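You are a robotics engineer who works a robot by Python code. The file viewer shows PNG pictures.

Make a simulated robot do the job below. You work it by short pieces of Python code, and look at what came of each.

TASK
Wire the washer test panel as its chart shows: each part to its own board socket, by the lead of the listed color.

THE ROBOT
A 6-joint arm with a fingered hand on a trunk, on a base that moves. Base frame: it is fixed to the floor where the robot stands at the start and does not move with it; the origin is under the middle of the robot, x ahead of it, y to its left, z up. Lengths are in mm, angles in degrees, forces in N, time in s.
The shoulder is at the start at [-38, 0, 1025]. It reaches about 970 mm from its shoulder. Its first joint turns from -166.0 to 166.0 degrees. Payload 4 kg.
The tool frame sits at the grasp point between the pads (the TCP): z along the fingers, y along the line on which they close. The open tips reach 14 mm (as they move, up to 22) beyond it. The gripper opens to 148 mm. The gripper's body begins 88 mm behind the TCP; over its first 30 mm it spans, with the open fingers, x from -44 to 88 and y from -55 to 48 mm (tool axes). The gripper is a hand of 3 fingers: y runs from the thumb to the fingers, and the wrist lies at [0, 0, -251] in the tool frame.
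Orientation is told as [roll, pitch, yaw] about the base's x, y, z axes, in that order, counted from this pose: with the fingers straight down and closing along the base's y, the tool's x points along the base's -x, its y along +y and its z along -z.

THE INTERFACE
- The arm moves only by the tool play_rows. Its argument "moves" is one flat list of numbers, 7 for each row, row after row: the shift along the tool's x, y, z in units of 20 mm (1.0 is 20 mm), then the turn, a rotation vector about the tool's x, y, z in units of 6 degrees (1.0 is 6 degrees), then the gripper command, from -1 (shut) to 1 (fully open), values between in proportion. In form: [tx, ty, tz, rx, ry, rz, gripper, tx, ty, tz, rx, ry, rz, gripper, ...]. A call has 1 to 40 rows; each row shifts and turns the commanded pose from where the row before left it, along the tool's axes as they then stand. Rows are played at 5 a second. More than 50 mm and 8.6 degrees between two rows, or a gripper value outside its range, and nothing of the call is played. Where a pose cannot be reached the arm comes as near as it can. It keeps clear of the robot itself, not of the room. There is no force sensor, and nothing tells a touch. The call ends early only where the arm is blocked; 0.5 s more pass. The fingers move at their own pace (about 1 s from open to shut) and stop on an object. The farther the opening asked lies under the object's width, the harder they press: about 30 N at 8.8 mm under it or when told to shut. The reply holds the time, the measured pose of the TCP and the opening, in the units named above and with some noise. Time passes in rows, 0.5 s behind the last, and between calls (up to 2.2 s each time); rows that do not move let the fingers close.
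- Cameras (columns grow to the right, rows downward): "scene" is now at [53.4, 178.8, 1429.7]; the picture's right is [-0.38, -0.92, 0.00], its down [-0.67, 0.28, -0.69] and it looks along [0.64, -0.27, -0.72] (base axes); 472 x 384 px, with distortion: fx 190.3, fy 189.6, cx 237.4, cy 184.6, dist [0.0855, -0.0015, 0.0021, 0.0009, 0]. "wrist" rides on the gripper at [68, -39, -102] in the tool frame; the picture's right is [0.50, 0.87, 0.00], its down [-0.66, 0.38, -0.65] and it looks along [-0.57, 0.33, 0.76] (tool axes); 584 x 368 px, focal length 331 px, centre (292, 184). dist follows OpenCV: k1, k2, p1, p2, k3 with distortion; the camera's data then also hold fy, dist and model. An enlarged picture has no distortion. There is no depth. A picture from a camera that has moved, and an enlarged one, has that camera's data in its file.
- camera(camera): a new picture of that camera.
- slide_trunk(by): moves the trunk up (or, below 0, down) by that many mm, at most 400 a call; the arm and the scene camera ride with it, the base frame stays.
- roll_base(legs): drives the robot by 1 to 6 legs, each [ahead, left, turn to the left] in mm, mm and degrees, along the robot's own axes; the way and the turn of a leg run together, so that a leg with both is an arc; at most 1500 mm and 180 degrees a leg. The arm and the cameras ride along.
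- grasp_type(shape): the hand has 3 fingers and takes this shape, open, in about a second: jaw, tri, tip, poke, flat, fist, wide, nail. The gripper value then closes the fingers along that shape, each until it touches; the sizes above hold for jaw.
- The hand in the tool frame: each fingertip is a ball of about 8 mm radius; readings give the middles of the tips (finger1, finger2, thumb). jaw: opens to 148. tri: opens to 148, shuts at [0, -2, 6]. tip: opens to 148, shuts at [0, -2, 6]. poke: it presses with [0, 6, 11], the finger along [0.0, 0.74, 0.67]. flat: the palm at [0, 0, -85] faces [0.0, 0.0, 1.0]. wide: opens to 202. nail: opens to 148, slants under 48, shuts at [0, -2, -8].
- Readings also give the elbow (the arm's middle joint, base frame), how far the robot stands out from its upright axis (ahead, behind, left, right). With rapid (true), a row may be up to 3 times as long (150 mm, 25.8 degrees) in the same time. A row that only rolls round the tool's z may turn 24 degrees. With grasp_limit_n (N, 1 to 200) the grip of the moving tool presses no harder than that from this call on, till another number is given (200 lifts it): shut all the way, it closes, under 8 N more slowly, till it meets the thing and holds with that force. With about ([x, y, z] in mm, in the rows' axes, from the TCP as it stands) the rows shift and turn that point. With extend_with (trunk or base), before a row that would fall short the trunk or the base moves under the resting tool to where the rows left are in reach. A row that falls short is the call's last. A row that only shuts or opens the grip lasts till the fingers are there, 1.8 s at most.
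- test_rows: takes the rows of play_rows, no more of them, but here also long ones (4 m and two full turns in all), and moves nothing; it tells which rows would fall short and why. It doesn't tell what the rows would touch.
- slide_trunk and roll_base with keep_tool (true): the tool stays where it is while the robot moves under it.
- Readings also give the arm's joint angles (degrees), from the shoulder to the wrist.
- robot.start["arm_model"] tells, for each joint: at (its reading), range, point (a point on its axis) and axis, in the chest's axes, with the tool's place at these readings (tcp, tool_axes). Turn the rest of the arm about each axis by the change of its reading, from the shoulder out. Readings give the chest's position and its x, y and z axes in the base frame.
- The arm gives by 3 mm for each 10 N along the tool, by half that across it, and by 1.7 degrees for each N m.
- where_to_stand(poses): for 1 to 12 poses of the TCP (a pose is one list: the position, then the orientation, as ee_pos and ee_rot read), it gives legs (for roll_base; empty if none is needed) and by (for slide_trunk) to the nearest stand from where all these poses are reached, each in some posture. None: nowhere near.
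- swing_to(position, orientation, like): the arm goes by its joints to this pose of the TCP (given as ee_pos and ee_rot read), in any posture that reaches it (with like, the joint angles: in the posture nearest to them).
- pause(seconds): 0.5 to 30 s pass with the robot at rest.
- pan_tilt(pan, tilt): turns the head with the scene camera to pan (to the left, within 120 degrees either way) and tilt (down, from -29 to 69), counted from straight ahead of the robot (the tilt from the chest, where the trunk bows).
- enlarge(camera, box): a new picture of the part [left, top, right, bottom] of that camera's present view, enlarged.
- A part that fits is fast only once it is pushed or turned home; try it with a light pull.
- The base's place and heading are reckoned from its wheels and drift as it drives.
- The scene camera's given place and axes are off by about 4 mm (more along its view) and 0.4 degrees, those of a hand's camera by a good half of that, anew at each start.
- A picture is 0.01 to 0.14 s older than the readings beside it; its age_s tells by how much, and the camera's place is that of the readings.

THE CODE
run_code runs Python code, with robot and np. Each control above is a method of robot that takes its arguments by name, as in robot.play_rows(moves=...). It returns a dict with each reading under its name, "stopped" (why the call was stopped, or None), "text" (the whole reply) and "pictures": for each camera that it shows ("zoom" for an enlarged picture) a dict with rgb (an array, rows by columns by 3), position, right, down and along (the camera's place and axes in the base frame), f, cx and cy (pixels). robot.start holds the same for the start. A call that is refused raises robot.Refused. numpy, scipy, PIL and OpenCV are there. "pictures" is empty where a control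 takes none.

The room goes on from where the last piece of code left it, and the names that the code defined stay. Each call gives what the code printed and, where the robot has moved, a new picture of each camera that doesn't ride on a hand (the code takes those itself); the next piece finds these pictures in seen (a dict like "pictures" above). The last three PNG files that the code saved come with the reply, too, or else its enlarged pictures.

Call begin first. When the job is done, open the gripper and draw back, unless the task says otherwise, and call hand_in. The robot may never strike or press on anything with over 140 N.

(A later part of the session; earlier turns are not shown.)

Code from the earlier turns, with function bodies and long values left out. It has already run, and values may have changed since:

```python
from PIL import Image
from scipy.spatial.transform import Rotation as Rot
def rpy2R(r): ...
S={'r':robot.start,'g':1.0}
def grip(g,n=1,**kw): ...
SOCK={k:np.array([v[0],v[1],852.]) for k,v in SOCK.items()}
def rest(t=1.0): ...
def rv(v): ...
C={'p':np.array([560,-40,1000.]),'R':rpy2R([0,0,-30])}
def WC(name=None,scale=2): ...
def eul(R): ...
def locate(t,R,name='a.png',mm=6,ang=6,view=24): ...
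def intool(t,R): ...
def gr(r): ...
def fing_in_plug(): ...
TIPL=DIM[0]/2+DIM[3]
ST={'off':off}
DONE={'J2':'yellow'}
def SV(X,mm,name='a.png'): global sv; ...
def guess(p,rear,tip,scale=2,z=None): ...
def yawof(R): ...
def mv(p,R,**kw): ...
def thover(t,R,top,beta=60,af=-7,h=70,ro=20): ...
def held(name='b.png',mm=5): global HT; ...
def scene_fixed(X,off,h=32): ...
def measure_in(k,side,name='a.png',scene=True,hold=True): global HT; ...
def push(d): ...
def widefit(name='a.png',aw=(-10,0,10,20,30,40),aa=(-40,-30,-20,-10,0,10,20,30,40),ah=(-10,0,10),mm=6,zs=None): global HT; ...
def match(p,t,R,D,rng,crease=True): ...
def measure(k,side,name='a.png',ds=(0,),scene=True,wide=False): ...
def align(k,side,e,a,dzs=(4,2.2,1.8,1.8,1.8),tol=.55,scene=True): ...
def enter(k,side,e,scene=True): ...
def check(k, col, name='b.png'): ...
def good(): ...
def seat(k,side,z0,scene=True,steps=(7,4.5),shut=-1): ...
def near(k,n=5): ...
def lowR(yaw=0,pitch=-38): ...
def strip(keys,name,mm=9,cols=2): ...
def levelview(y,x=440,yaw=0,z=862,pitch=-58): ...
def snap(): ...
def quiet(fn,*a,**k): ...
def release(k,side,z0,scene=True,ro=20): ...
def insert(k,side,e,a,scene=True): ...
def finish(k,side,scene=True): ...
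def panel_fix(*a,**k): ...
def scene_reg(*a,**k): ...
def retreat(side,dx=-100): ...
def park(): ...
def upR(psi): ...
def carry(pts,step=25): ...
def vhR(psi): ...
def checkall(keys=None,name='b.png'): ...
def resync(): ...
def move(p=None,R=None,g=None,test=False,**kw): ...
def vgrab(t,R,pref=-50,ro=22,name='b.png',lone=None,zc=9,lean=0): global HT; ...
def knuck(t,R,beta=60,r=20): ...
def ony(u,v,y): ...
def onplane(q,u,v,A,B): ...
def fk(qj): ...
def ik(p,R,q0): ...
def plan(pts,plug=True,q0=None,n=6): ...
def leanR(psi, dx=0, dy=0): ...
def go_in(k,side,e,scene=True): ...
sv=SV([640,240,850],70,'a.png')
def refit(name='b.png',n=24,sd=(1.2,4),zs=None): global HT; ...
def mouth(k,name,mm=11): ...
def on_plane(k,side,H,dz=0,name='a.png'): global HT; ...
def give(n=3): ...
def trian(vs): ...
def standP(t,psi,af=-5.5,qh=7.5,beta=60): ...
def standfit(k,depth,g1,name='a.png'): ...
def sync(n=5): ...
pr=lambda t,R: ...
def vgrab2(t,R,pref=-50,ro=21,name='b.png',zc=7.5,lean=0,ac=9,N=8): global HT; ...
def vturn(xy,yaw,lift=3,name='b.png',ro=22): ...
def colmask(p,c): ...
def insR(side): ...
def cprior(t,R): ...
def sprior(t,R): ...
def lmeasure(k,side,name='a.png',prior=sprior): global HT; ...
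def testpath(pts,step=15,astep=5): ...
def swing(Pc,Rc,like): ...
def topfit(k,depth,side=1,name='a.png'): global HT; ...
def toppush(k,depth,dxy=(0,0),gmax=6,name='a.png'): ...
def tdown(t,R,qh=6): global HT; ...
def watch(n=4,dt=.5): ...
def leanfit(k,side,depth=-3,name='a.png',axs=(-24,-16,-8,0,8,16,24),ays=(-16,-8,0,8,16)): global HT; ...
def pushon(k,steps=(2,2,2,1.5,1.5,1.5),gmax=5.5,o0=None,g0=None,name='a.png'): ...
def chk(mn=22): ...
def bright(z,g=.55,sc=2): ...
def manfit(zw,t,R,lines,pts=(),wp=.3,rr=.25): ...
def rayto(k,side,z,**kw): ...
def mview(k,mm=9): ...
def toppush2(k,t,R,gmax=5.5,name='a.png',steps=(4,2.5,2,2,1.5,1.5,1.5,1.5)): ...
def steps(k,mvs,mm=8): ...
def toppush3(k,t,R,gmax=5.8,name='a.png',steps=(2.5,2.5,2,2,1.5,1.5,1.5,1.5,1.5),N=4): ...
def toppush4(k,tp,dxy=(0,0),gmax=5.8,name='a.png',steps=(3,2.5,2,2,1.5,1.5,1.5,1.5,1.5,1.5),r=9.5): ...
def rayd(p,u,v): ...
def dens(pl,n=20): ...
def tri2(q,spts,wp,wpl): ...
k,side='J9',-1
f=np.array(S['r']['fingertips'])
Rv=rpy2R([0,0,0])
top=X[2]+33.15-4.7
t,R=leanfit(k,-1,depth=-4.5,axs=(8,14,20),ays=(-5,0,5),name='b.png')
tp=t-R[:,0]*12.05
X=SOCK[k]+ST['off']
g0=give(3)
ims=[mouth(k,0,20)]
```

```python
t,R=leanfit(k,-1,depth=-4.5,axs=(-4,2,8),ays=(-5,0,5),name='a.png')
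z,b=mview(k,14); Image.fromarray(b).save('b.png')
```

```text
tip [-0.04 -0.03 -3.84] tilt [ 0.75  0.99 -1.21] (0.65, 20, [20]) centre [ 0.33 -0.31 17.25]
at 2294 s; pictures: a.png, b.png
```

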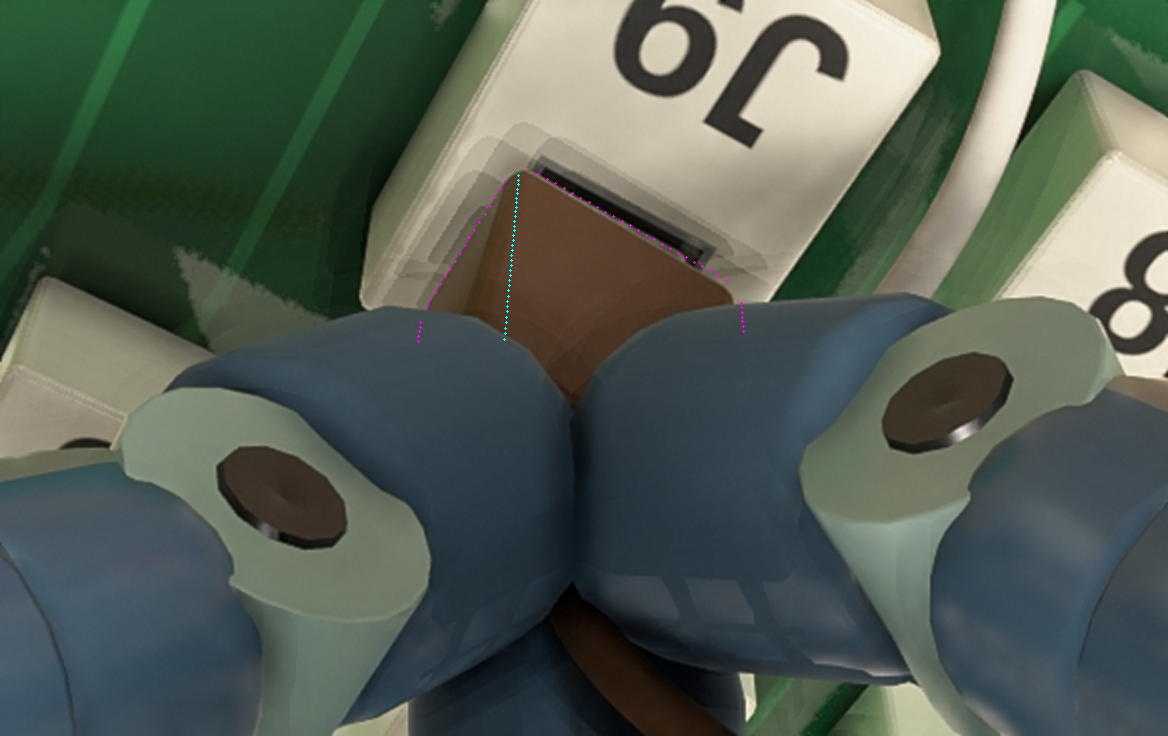

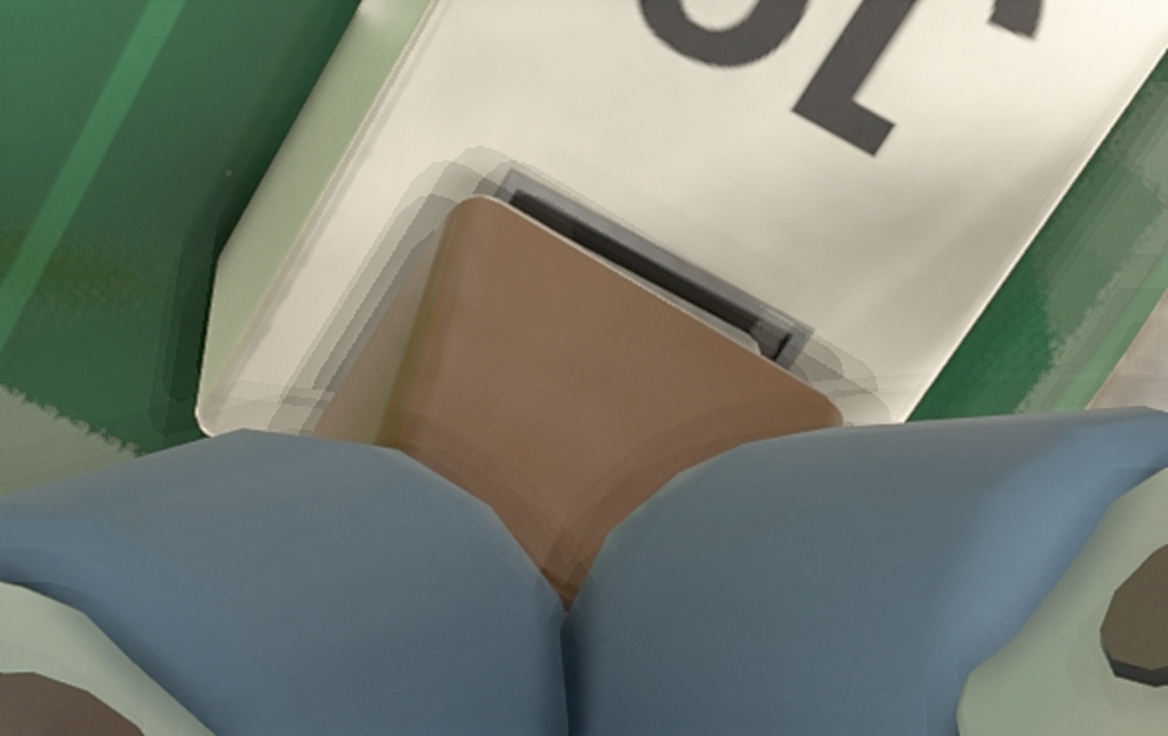

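```python
for d in [(0,2.0,0),(0,1.5,-.5)]:
    move(C['p']+d,n=2); gv=give(2)-g0; print(d,(C['p']-X).round(1),gv.round(1),S['r']['fingertips'])
t,R=leanfit(k,-1,depth=-4.5,axs=(-4,2,8),ays=(-5,0,5),name='a.png')
z,b=mview(k,14); Image.fromarray(b).save('b.png')
```

```text
(0, 2.0, 0) [ 0.5  1.8 39.9] [0.4 0.6 1.1] [[7.1, 4.1, 4.3], [-6.3, 5.2, 3.8], [-0.2, -7.4, 4.7]]
(0, 1.5, -0.5) [ 0.5  3.3 39.4] [-0.6 -0.8  1.7] [[7.1, 4.1, 4.3], [-6.3, 5.2, 3.8], [-0.2, -7.4, 4.7]]
tip [  0.26   1.34 -10.51] tilt [-1.35 11.05 -0.57] (0.7, 19, [19]) centre [ 4.3   1.81 10.19]
at 2297 s; pictures: scene, a.png, b.png
```

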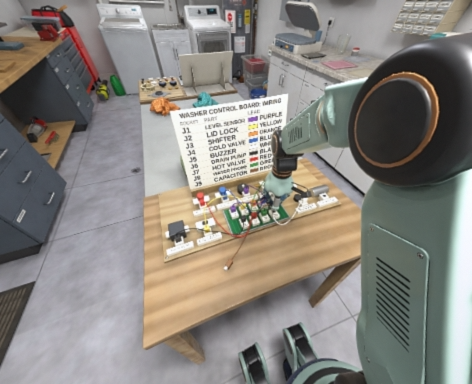

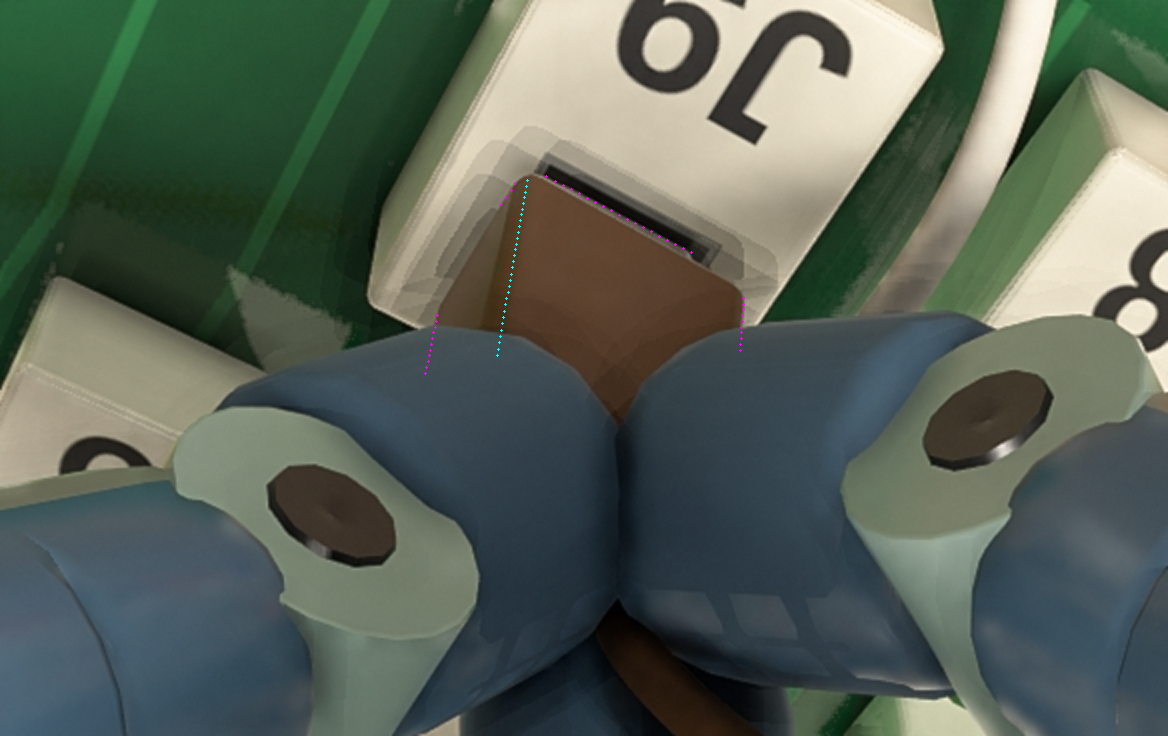

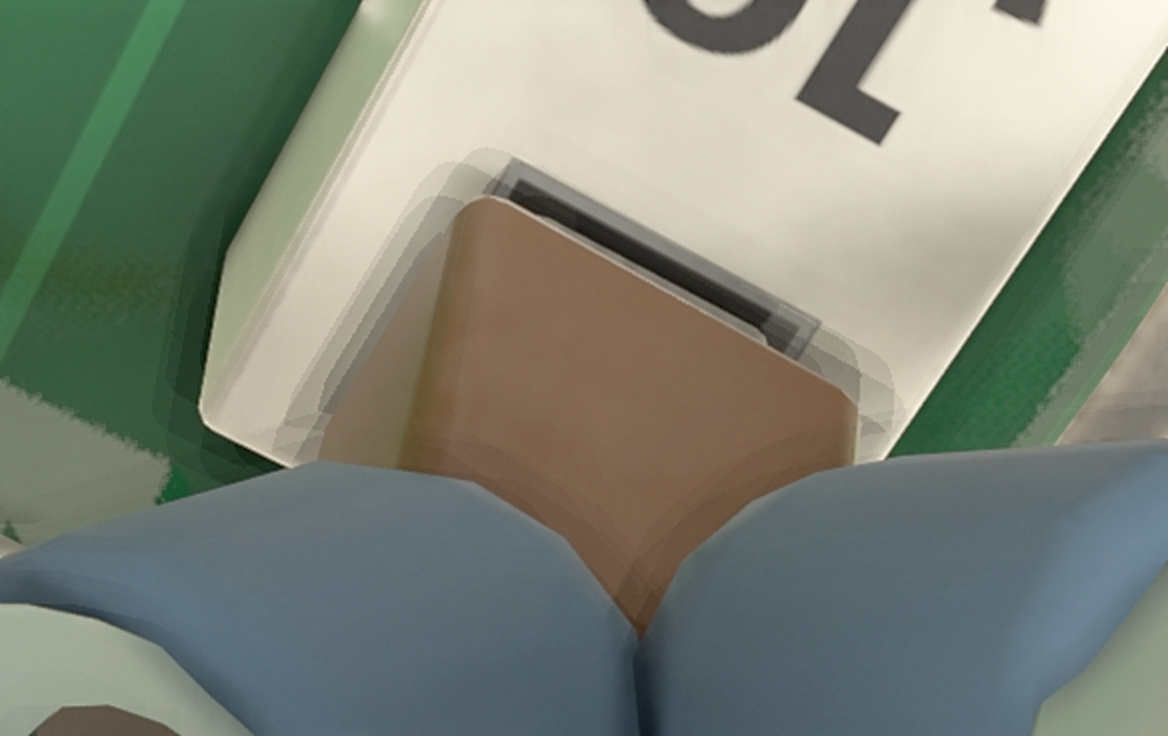

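```python
ims=[]
for d in [(-.4,.8,-1.5),(0,0,-2),(0,0,-1.5),(0,0,-1.5),(0,0,-1.5),(0,0,-1.5),(0,0,-1.5),(0,0,-1.5)]:
    move(C['p']+d,n=2); gv=give(2)-g0; dep=C['p'][2]+gv[2]-14-X[2]-33.15+2
    print(d,(C['p']-X).round(1),gv.round(1),'dep~%.1f'%dep,S['r']['fingertips']); ims.append(mouth(k,0,20))
    if gv[2]>5.8+(1.5 if dep>-8.5 else 0) or dep<-13: break
ims=([ims[0]*0]*4+ims)[-4:]
Image.fromarray(np.vstack([np.hstack(ims[:2]),np.hstack(ims[2:])])).save('a.png')
```

```text
(-0.4, 0.8, -1.5) [ 0.1  4.1 37.9] [-0.8 -1.9  2.7] dep~-4.6 [[7.1, 4.1, 4.3], [-6.3, 5.2, 3.8], [-0.2, -7.4, 4.7]]
(0, 0, -2) [ 0.1  4.1 35.9] [-1.  -1.   1.5] dep~-7.8 [[7.1, 4.1, 4.3], [-6.3, 5.2, 3.8], [-0.2, -7.4, 4.7]]
(0, 0, -1.5) [ 0.1  4.1 34.4] [-1.6  0.3  2.8] dep~-8.0 [[6.2, 4.0, 5.1], [-6.3, 5.2, 3.8], [-0.2, -7.4, 4.7]]
(0, 0, -1.5) [ 0.1  4.1 32.9] [-1.1 -0.3  2.3] dep~-10.0 [[6.2, 4.0, 5.1], [-6.3, 5.2, 3.8], [0.2, -8.1, 4.5]]
(0, 0, -1.5) [ 0.1  4.1 31.4] [-1.3 -0.6  3.4] dep~-10.4 [[7.1, 3.7, 4.1], [-6.3, 5.2, 3.8], [0.3, -6.5, 4.1]]
(0, 0, -1.5) [ 0.1  4.1 29.9] [-0.2 -1.2  4.8] dep~-10.5 [[7.1, 3.7, 4.1], [-6.3, 5.2, 3.8], [0.3, -6.5, 4.1]]
(0, 0, -1.5) [ 0.1  4.1 28.4] [-0.3 -1.1  6.1] dep~-10.7 [[7.1, 3.7, 4.1], [-6.3, 5.2, 3.8], [0.3, -6.5, 4.1]]
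at 2308 s; pictures: scene, a.png
```

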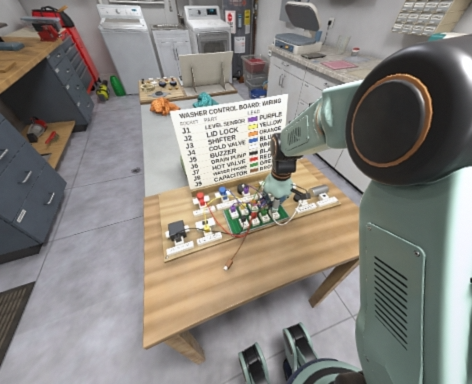

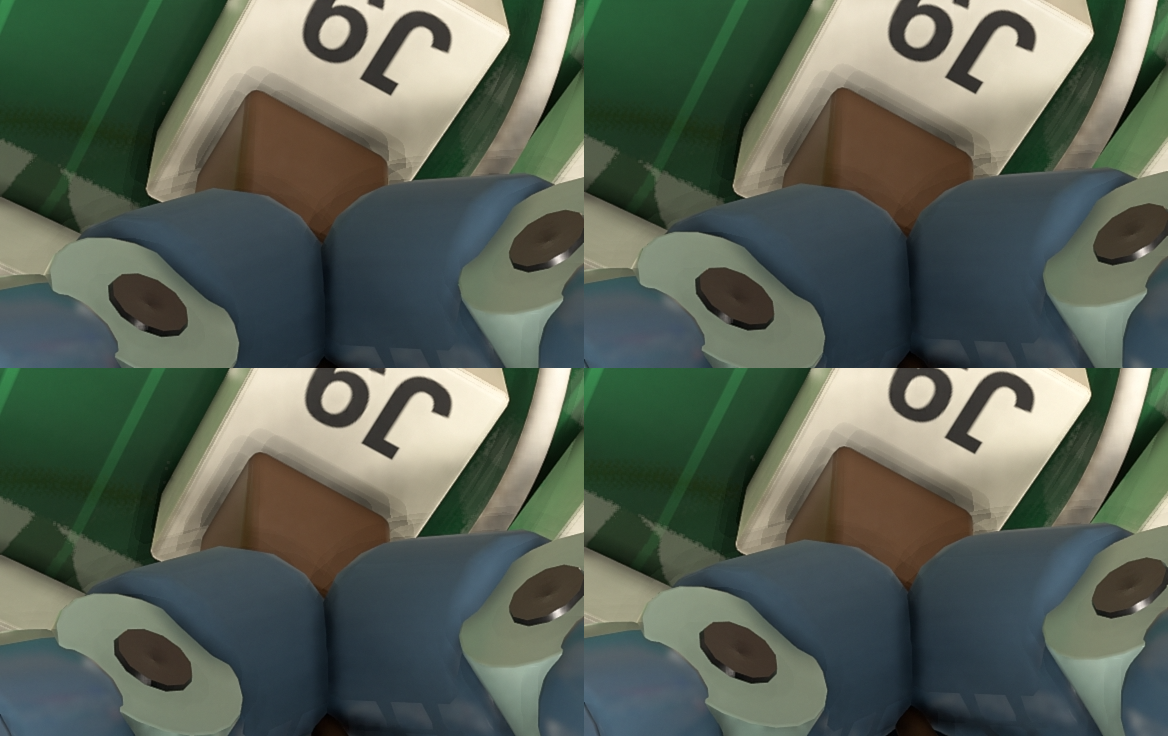

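```python
move(C['p']+[0,0,gv[2]+1.5],n=3); grip(gr(21),grasp_limit_n=200); rest(.5); f=np.array(S['r']['fingertips']); print(f.tolist())
assert np.linalg.norm(f[:,:2],axis=1).min()>17
move(C['p']+[0,-3,14],n=3); rest(.5)
t,R=leanfit(k,-1,depth=-9.3,axs=(-4,0,4),ays=(-4,0,4))
```

```text
[[18.7, 9.9, 6.8], [-17.8, 9.8, 6.0], [-0.1, -21.4, 5.9]]
tip [ 0.08  0.77 -6.53] tilt [ 1.92 -0.78 -0.91] (0.78, 59, [59]) centre [-0.21  0.06 14.56]
at 2313 s; pictures: scene, a.png
```

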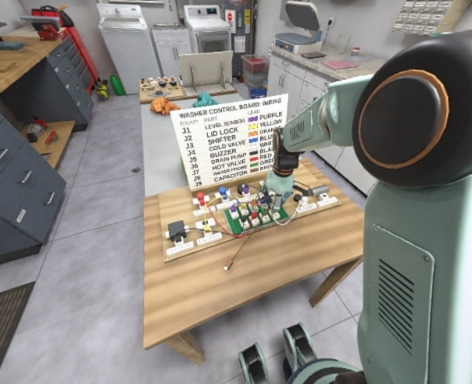

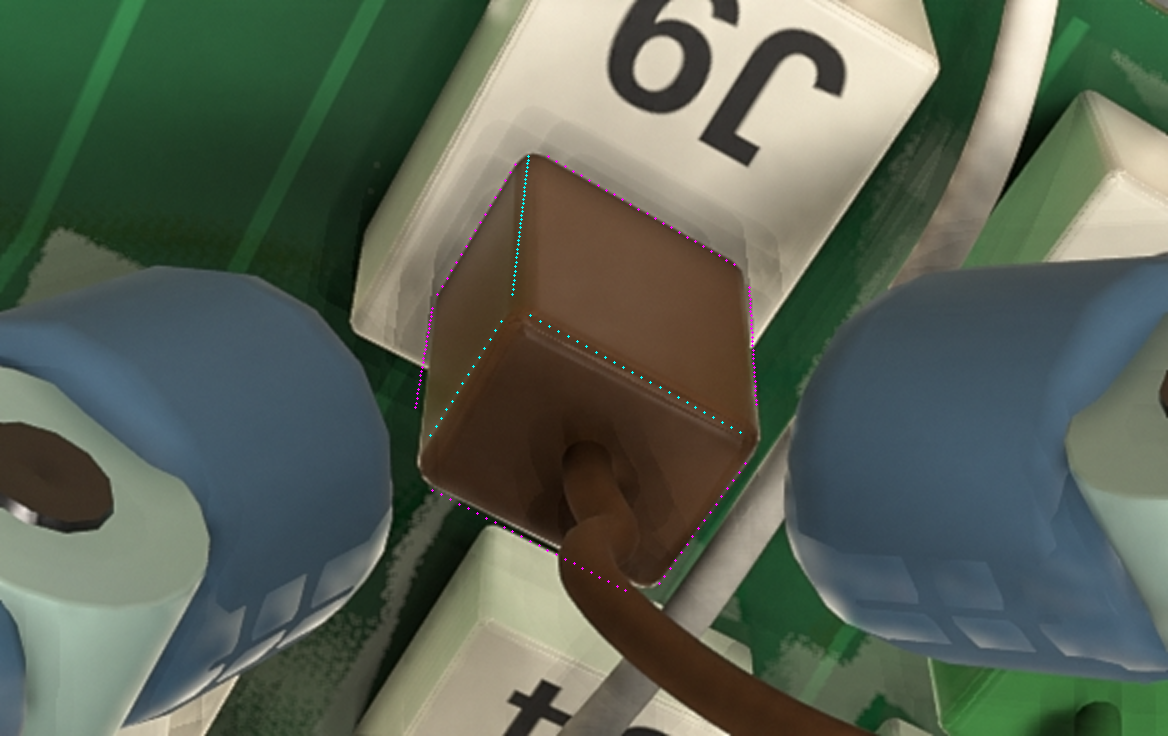

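```python
DONE['J9']='brown'
move(C['p']+[0,0,60],step=12); mv([560,-200,1010],rpy2R([0,0,0]),step=25); park()
checkall(['J9','J8','J5','buzz'],'b.png')
SV([540,40,840],170,'a.png')
```

```text
J9 depth [ 0.03 -0.   -9.2 ] [ 0.05 -0.42  0.07] (0.43, 38, [38])
J8 depth [ 0.04 -0.02 -9.1 ] [-0.54 -0.19 -0.08] (0.84, 74, [74])
J5 depth [  0.01   0.   -10.06] [-0.74  0.44  0.07] (0.59, 38, [38])
buzz depth [ 0.01  0.01 -9.71] [-0.11  0.13  0.06] (0.94, 60, [60])
at 2318 s; pictures: scene, b.png, a.png
```

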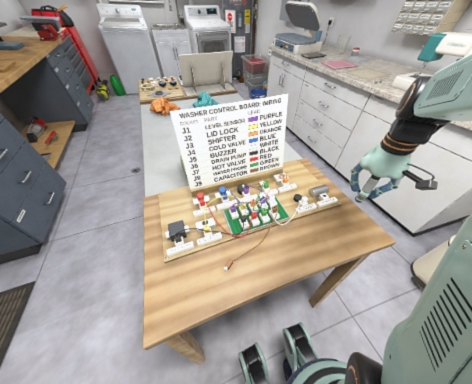

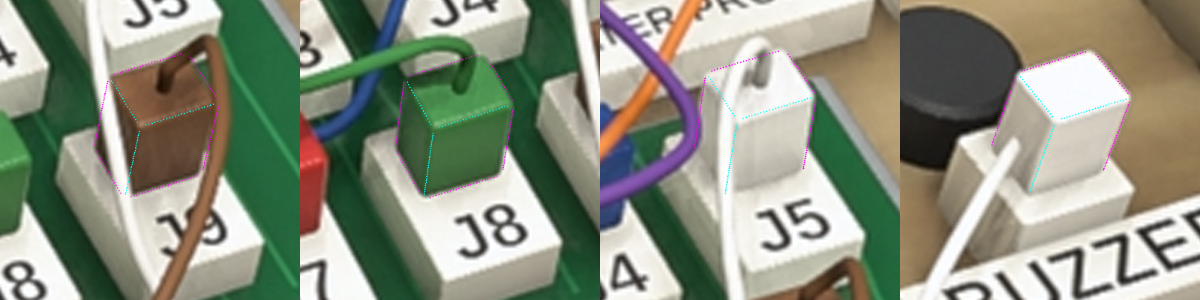

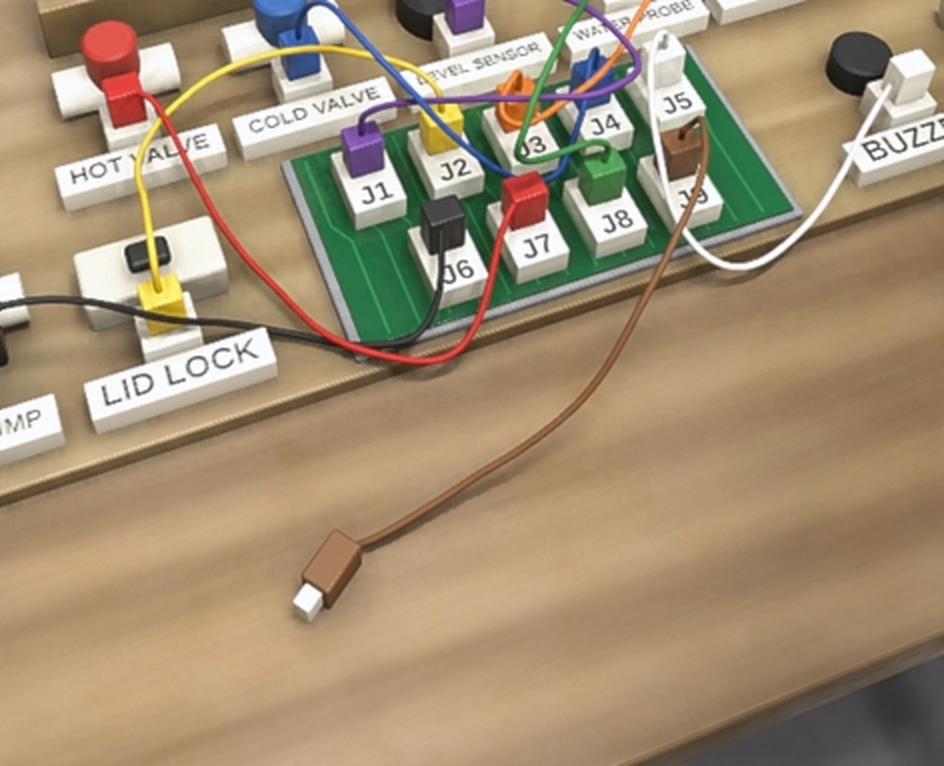

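```python
t,R=guess(sv,(349,545),(301,609))
mv([500,0,1000],[0,0,-45],g=gr(26))
t,R=vgrab(t,R,pref=-45,name='a.png'); print(S['r']['fingertips'],S['r']['gripper_width'])
```

```text
[499.59 119.63 828.2 ] 124.2 31.9
plug [499.52 120.58 830.26] [  0.51  -0.61 125.55] (0.91, 92, [92])
plug [499.48 120.01 831.48] [ -0.08  -0.38 125.87] (0.93, 93, [93])
in hand [ 3.07 -1.85  7.29] a [ 0.9  -0.44  0.  ] h [ 0.03  0.05 -1.  ] (1.0, 82, [82]) [[12.9, 8.3, 5.4], [-12.9, 6.8, 4.5], [-0.3, -15.9, 4.9]]
[  3.43   0.13 151.63]
[[12.9, 8.3, 5.4], [-12.9, 6.8, 4.5], [-0.3, -15.9, 4.9]] 18.4
at 2327 s; pictures: scene, a.png
```

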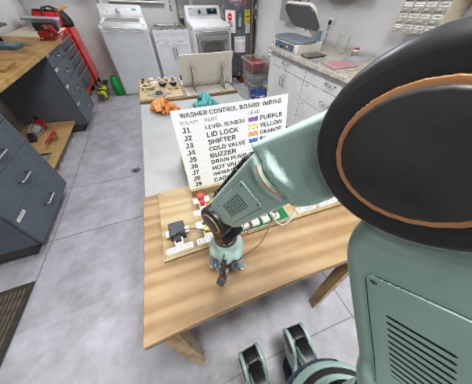

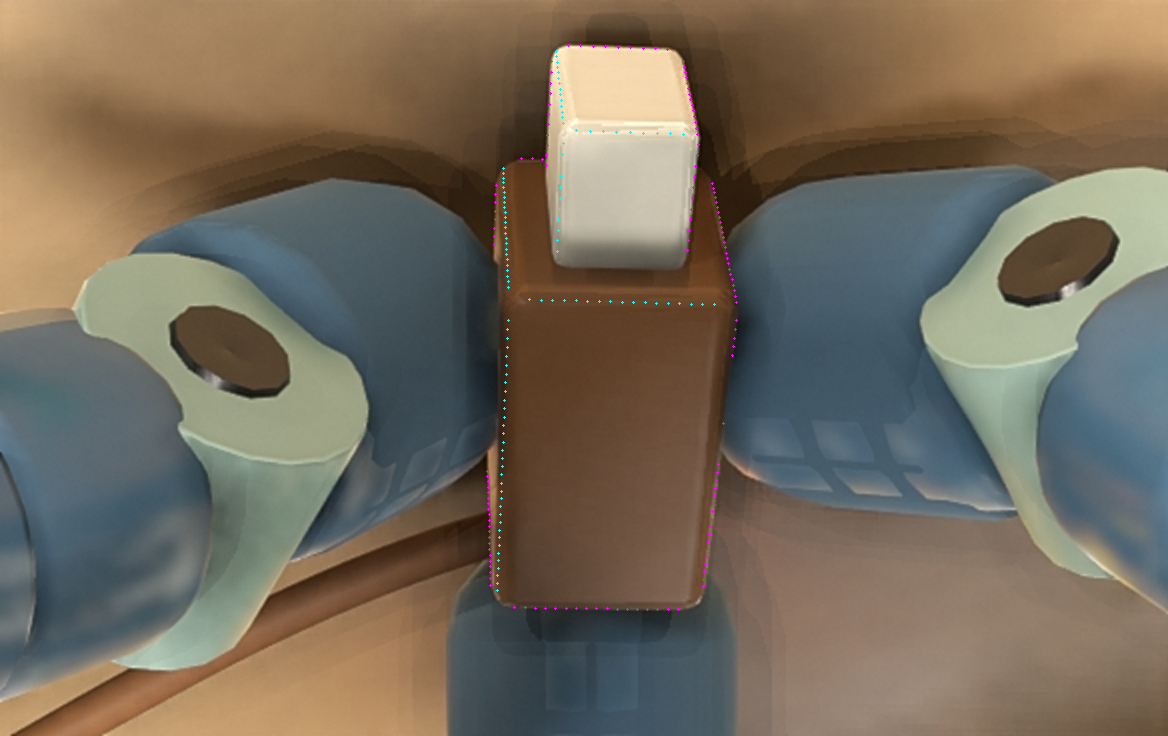

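```python
t,R=vturn([500,133],86,lift=3,name='b.png')
move(C['p']+[0,0,60],step=15); mv([500,-100,1010],[0,0,-45]); park(); SV([540,40,840],150,'a.png'); knuck(t,R,58)
```

```text
plug [499.75 135.74 829.95] [ 0.57 -0.28 65.66] (0.98, 102, [102])
[[512.0, 121.0, 827.0], [514.0, 100.0, 832.0], [518.0, 65.0, 838.0], [492.0, 34.0, 870.0]]
[[481.0, 135.0, 827.0], [464.0, 123.0, 832.0], [435.0, 103.0, 838.0], [429.0, 63.0, 870.0]]
at 2341 s; pictures: scene, b.png, a.png
```

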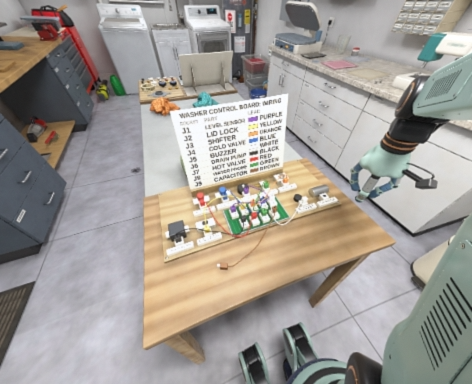

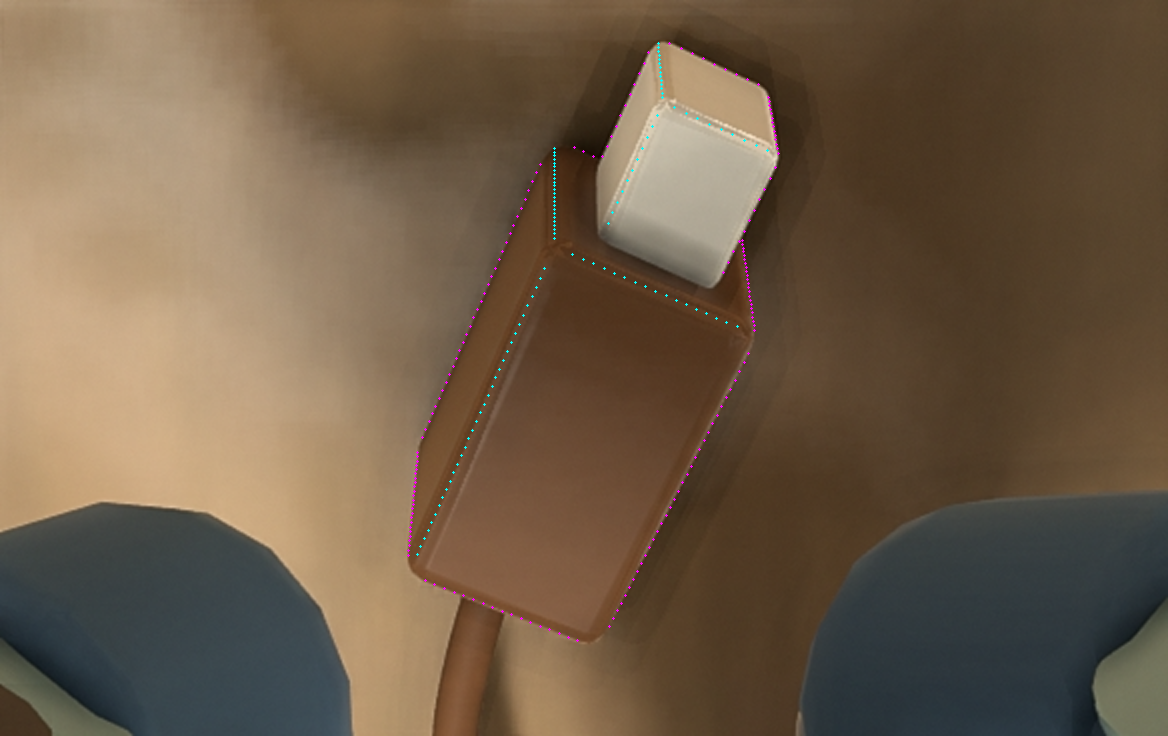

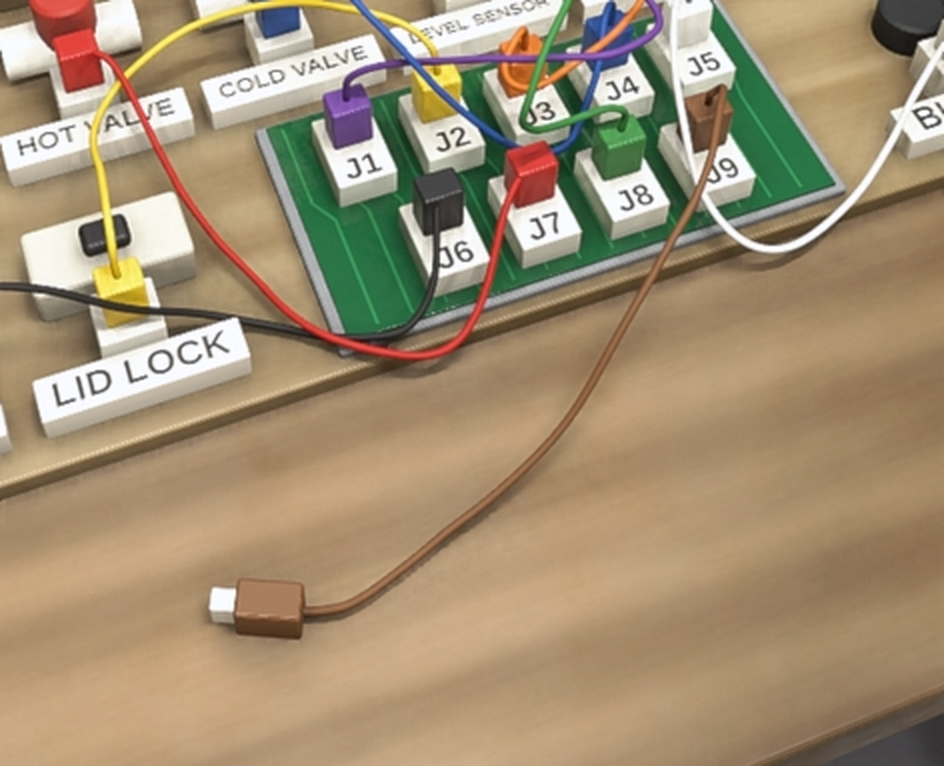

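```python
y0=yawof(R)
mv([500,0,1000],[0,0,-60],g=gr(26))
t,R=vgrab(t,R,pref=-100,name='a.png'); print(S['r']['fingertips'],S['r']['gripper_width'],eul(C['R']))
t,R=vturn([499,134],yawof(R)+(97-y0),lift=3,name='b.png')
move(C['p']+[0,0,60],step=15); mv([500,-100,1010],[0,0,-45]); park(); SV([520,60,830],110,'a.png'); knuck(t,R,58)
```

```text
plug [498.86 137.8  828.18] [ 0.56 -0.37 65.64] (0.92, 94, [94])
plug [499.63 135.88 830.15] [ 0.25 -0.53 65.88] (0.99, 96, [96])
in hand [ 4.49 -2.62  5.77] a [ 0.93 -0.32 -0.17] h [-0.17  0.04 -0.98] (0.45, 38, [38]) [[10.7, 8.8, 4.9], [-8.7, 6.4, 3.3], [-0.1, -15.0, 6.4]]
[ -1.04 -10.02  84.73]
[[10.7, 8.8, 4.9], [-8.7, 6.4, 3.3], [-0.1, -15.0, 6.4]] 14.1 [180.     0.    65.64]
plug [496.18 139.19 828.49] [ 0.55 -0.28 90.67] (0.95, 96, [96])
[[514.0, 131.0, 826.0], [524.0, 113.0, 830.0], [543.0, 83.0, 837.0], [532.0, 44.0, 869.0]]
[[479.0, 131.0, 826.0], [469.0, 112.0, 830.0], [451.0, 82.0, 837.0], [463.0, 43.0, 869.0]]
at 2366 s; pictures: scene, b.png, a.png
```

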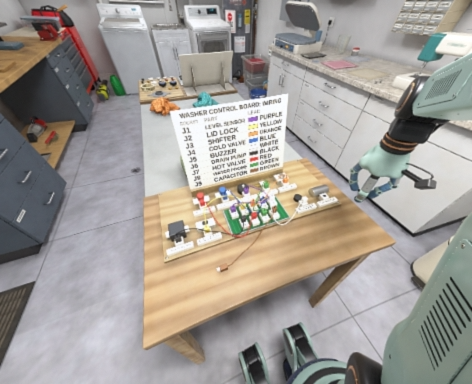

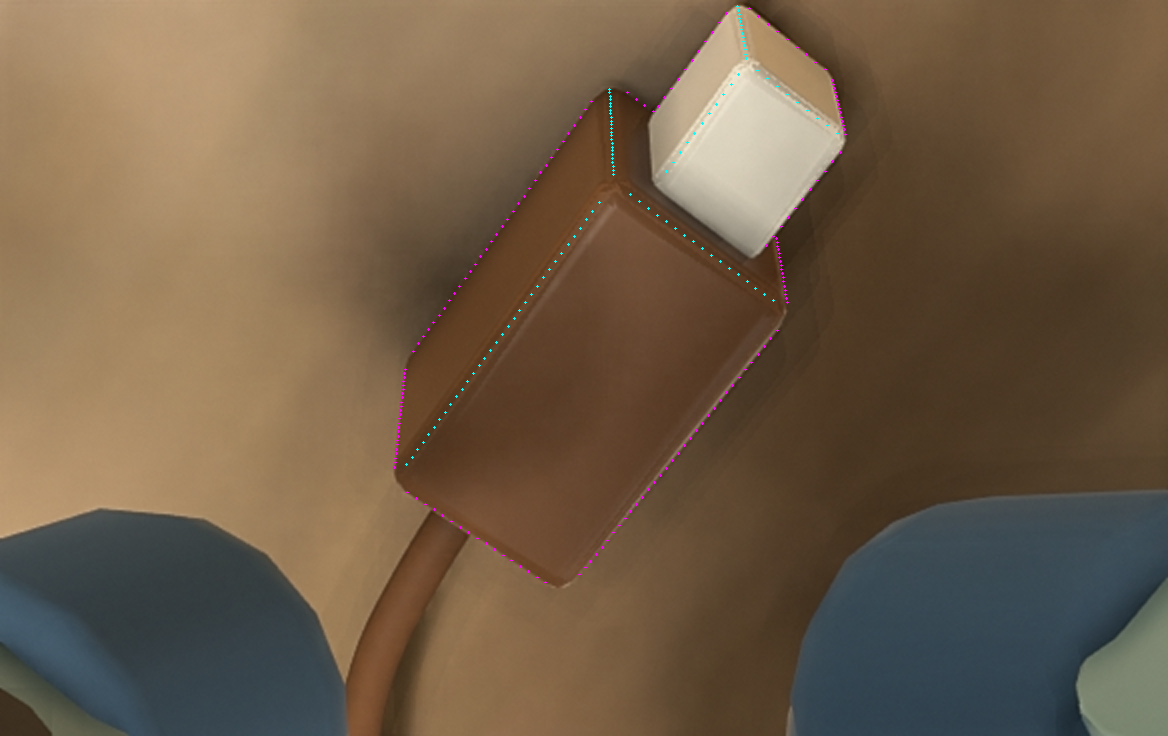

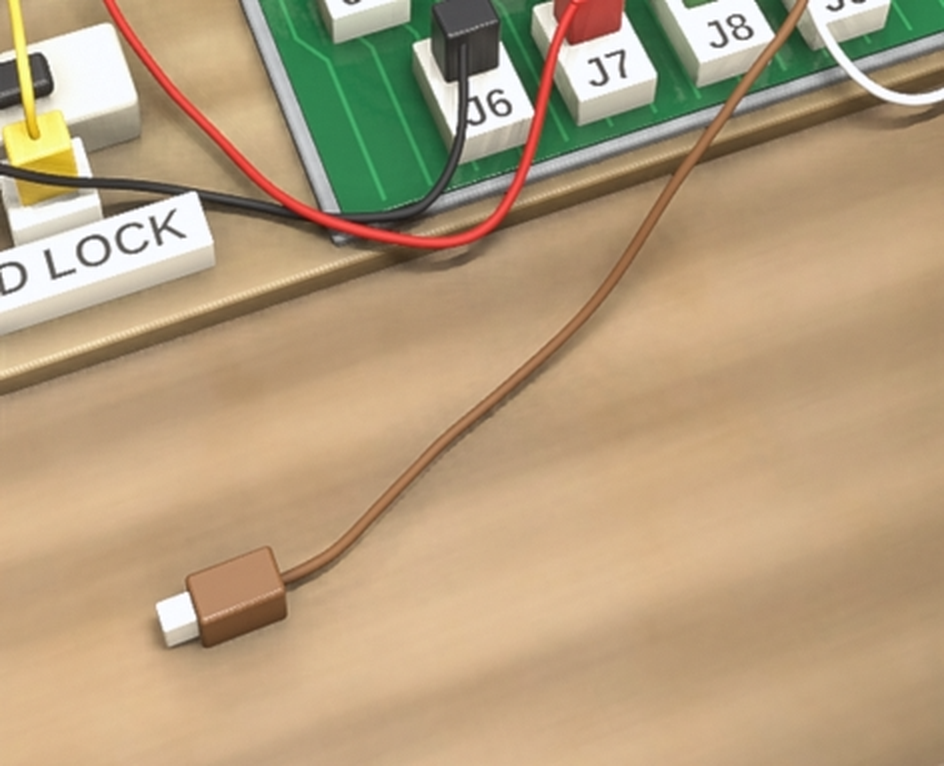

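```python
mv([500,0,1000],[0,0,-70],g=gr(24)); mv([500,140,960],[0,0,-140],g=gr(24))
t,R=thover(t,R,'thumb',beta=58)
t,R=tdown(t,R,6); print(give(2))
```

```text
plug [493.85 140.37 829.12] [ 0.59 -0.9  90.52] (0.95, 55, [55])
plug [494.1  140.77 829.43] [ 0.07 -0.78 88.06] (0.95, 81, [81])
plug [494.63 142.06 828.15] [ 0.18 -0.89 88.03] (0.96, 70, [70])
open [[-8.8, -16.6, 1.2], [-9.5, 16.6, 0.7], [6.4, 0.7, 23.9]] [[17.1, 7.6, 5.2], [-16.1, 8.3, 4.9], [-0.1, -19.8, 5.6]]
[-2.  -3.1 -0.3]
at 2379 s; pictures: scene, a.png
```

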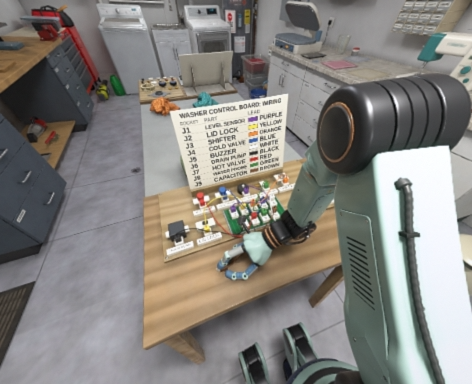

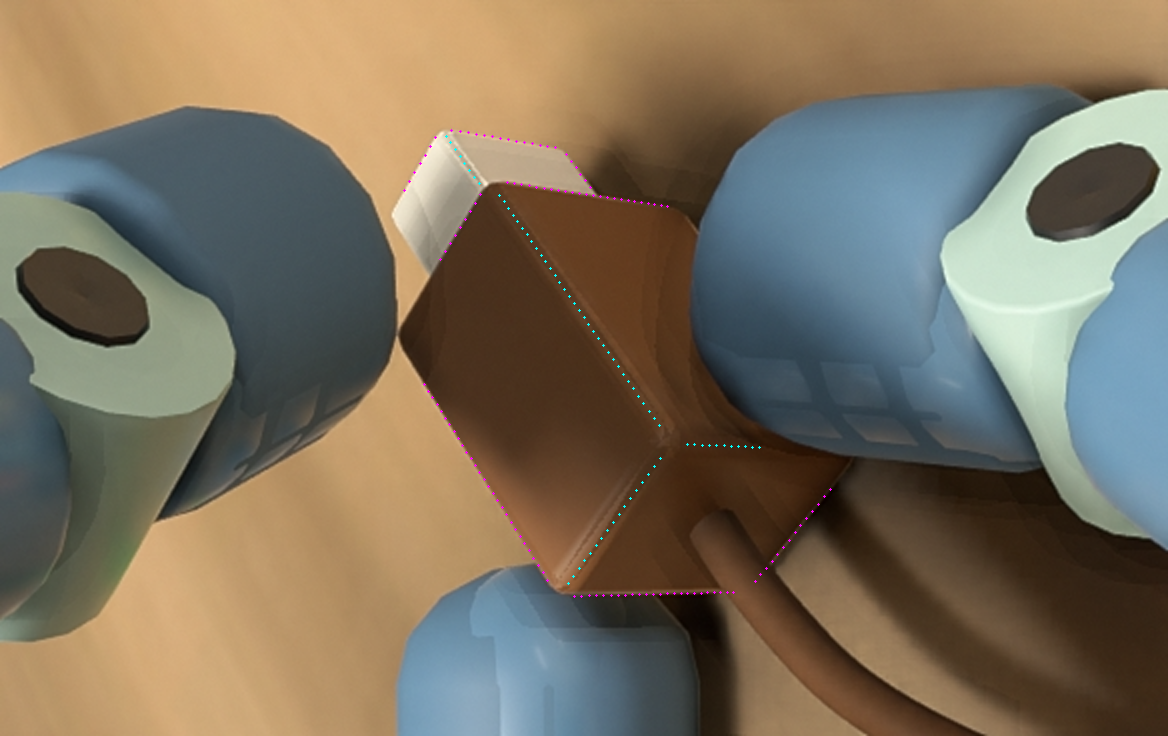

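```python
move(C['p']+[0,0.9,0],n=2); rest(.5)
t,R=locate(t,R,'b.png',mm=3,ang=3); HT=intool(t,R); print(fing_in_plug())
grip(-0.91,grasp_limit_n=7); watch(2)
move(C['p']+[0,-1,7],n=3); watch(2); chk()
t,R=held('a.png')
```

```text
plug [493.99 142.37 826.6 ] [ 0.3  -0.86 88.07] (0.95, 73, [73])
[[-9.0, -16.2, 0.6], [-8.5, 17.0, 0.4], [7.0, 0.1, 25.5]]
14.2 [[12.9, 4.9, 4.7], [-13.0, 4.8, 4.7], [0.4, -12.0, 3.6]]
14.2 [[12.9, 4.9, 4.7], [-13.0, 4.8, 4.7], [0.4, -12.0, 3.6]]
14.6 [[13.0, 4.3, 5.7], [-13.4, 5.9, 5.0], [0.4, -12.0, 3.6]]
14.7 [[11.0, 6.6, 5.7], [-13.4, 5.9, 5.0], [0.4, -12.0, 3.6]]
held [-0.86  2.59 11.75] lean 29.2 [[-6.9, -12.1, -0.7], [-7.9, 12.3, 0.5], [0.0, -1.4, 16.7]] 14.7
at 2385 s; pictures: scene, b.png, a.png
```

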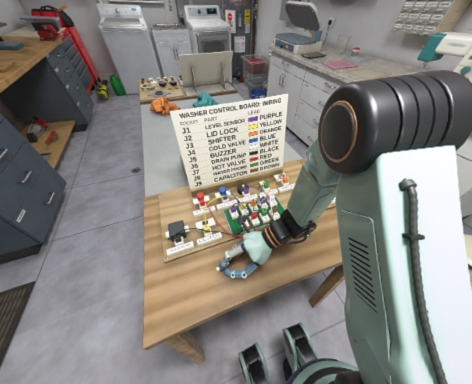

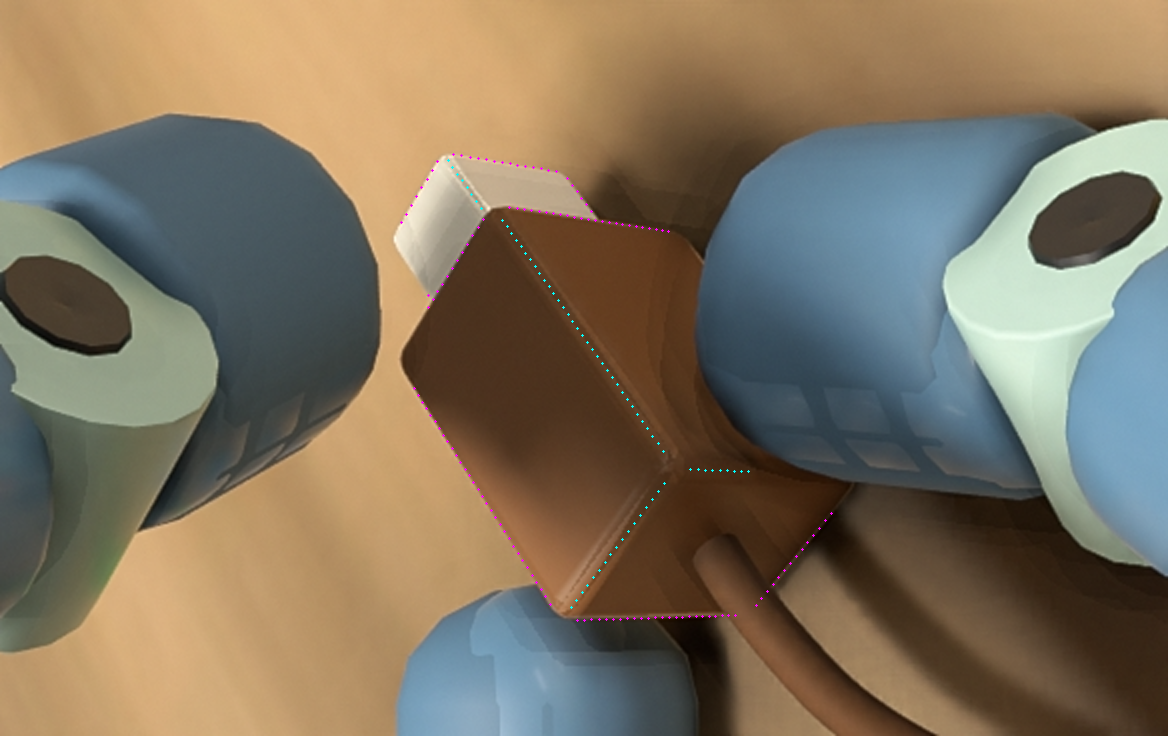

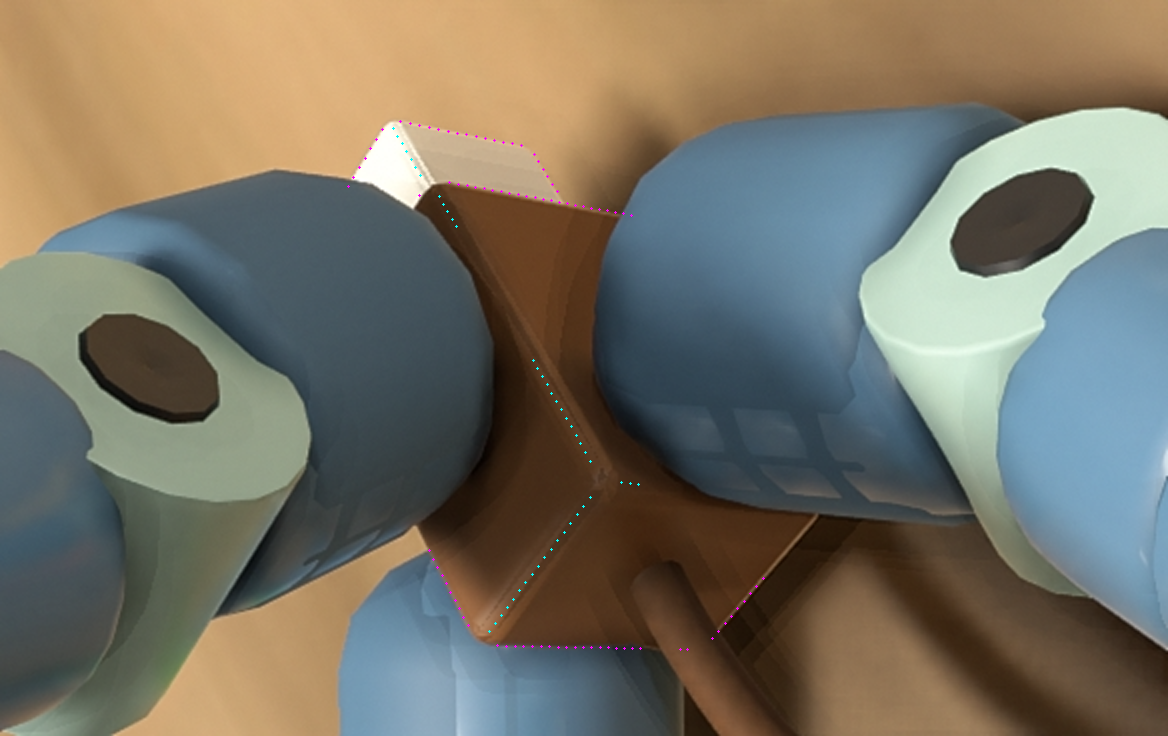

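```python
Rh=C['R']@HT[1]
Rm=Rh@rv(0.5*Rot.from_matrix(Rh.T@vhR(110)).as_rotvec())
path=[([497,132,852],Rh),([500,122,885],Rm),([505,100,930],vhR(110)),([485,40,995],vhR(140)),([447,-60,1020],vhR(175)),([460,-175,1020],vhR(210)),([520,-262,1000],vhR(245)),([590,-312,960],vhR(270)),(SOCK['cap']+[0,0,TIPL+30],insR(-1))]
plan(path)
```

```text
[498. 123. 860.] [ 15.  22. 135.  71.  64.  13.] margin 12 err 0.0
[501. 119. 897.] [  1.   3. 132.  43.  46.  46.] margin 12 err 0.0
[505. 103. 942.] [-18.  -4. 125.  -4.  49.  91.] margin 16 err 0.0
[ 484.   42. 1007.] [ -8. -14. 124.  -2.  59.  49.] margin 22 err 0.0
[ 444.  -59. 1032.] [ 14. -21. 127.   3.  64. -10.] margin 20 err 0.0
[ 457. -176. 1032.] [ 35. -11. 118.   7.  64. -68.] margin 21 err 0.0
[ 518. -264. 1012.] [  40.    5.  103.    8.   64. -108.] margin 31 err 0.0
[ 589. -315.  972.] [  39.   19.   88.    8.   65. -132.] margin 40 err 0.0
[ 617. -326.  915.] [  47.   42.   65.   28.   88. -144.] margin 27 err 0.0
at 2385 s; pictures: none, as the robot has not moved
```

```python
for p_ in path[:3]: carry([p_],step=8); chk()
for p_ in path[3:6]: carry([p_],step=12); chk()
rest(.5); t,R=held('b.png'); SV([560,-150,900],200,'a.png'); WC('c.png')
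```

```text
held [-1.47  3.14 11.97] lean 26.3 [[-6.7, -13.9, 0.3], [-7.8, 11.7, 0.7], [-0.3, -1.5, 17.4]] 14.6
at 2396 s; pictures: scene, b.png, a.png, c.png
```

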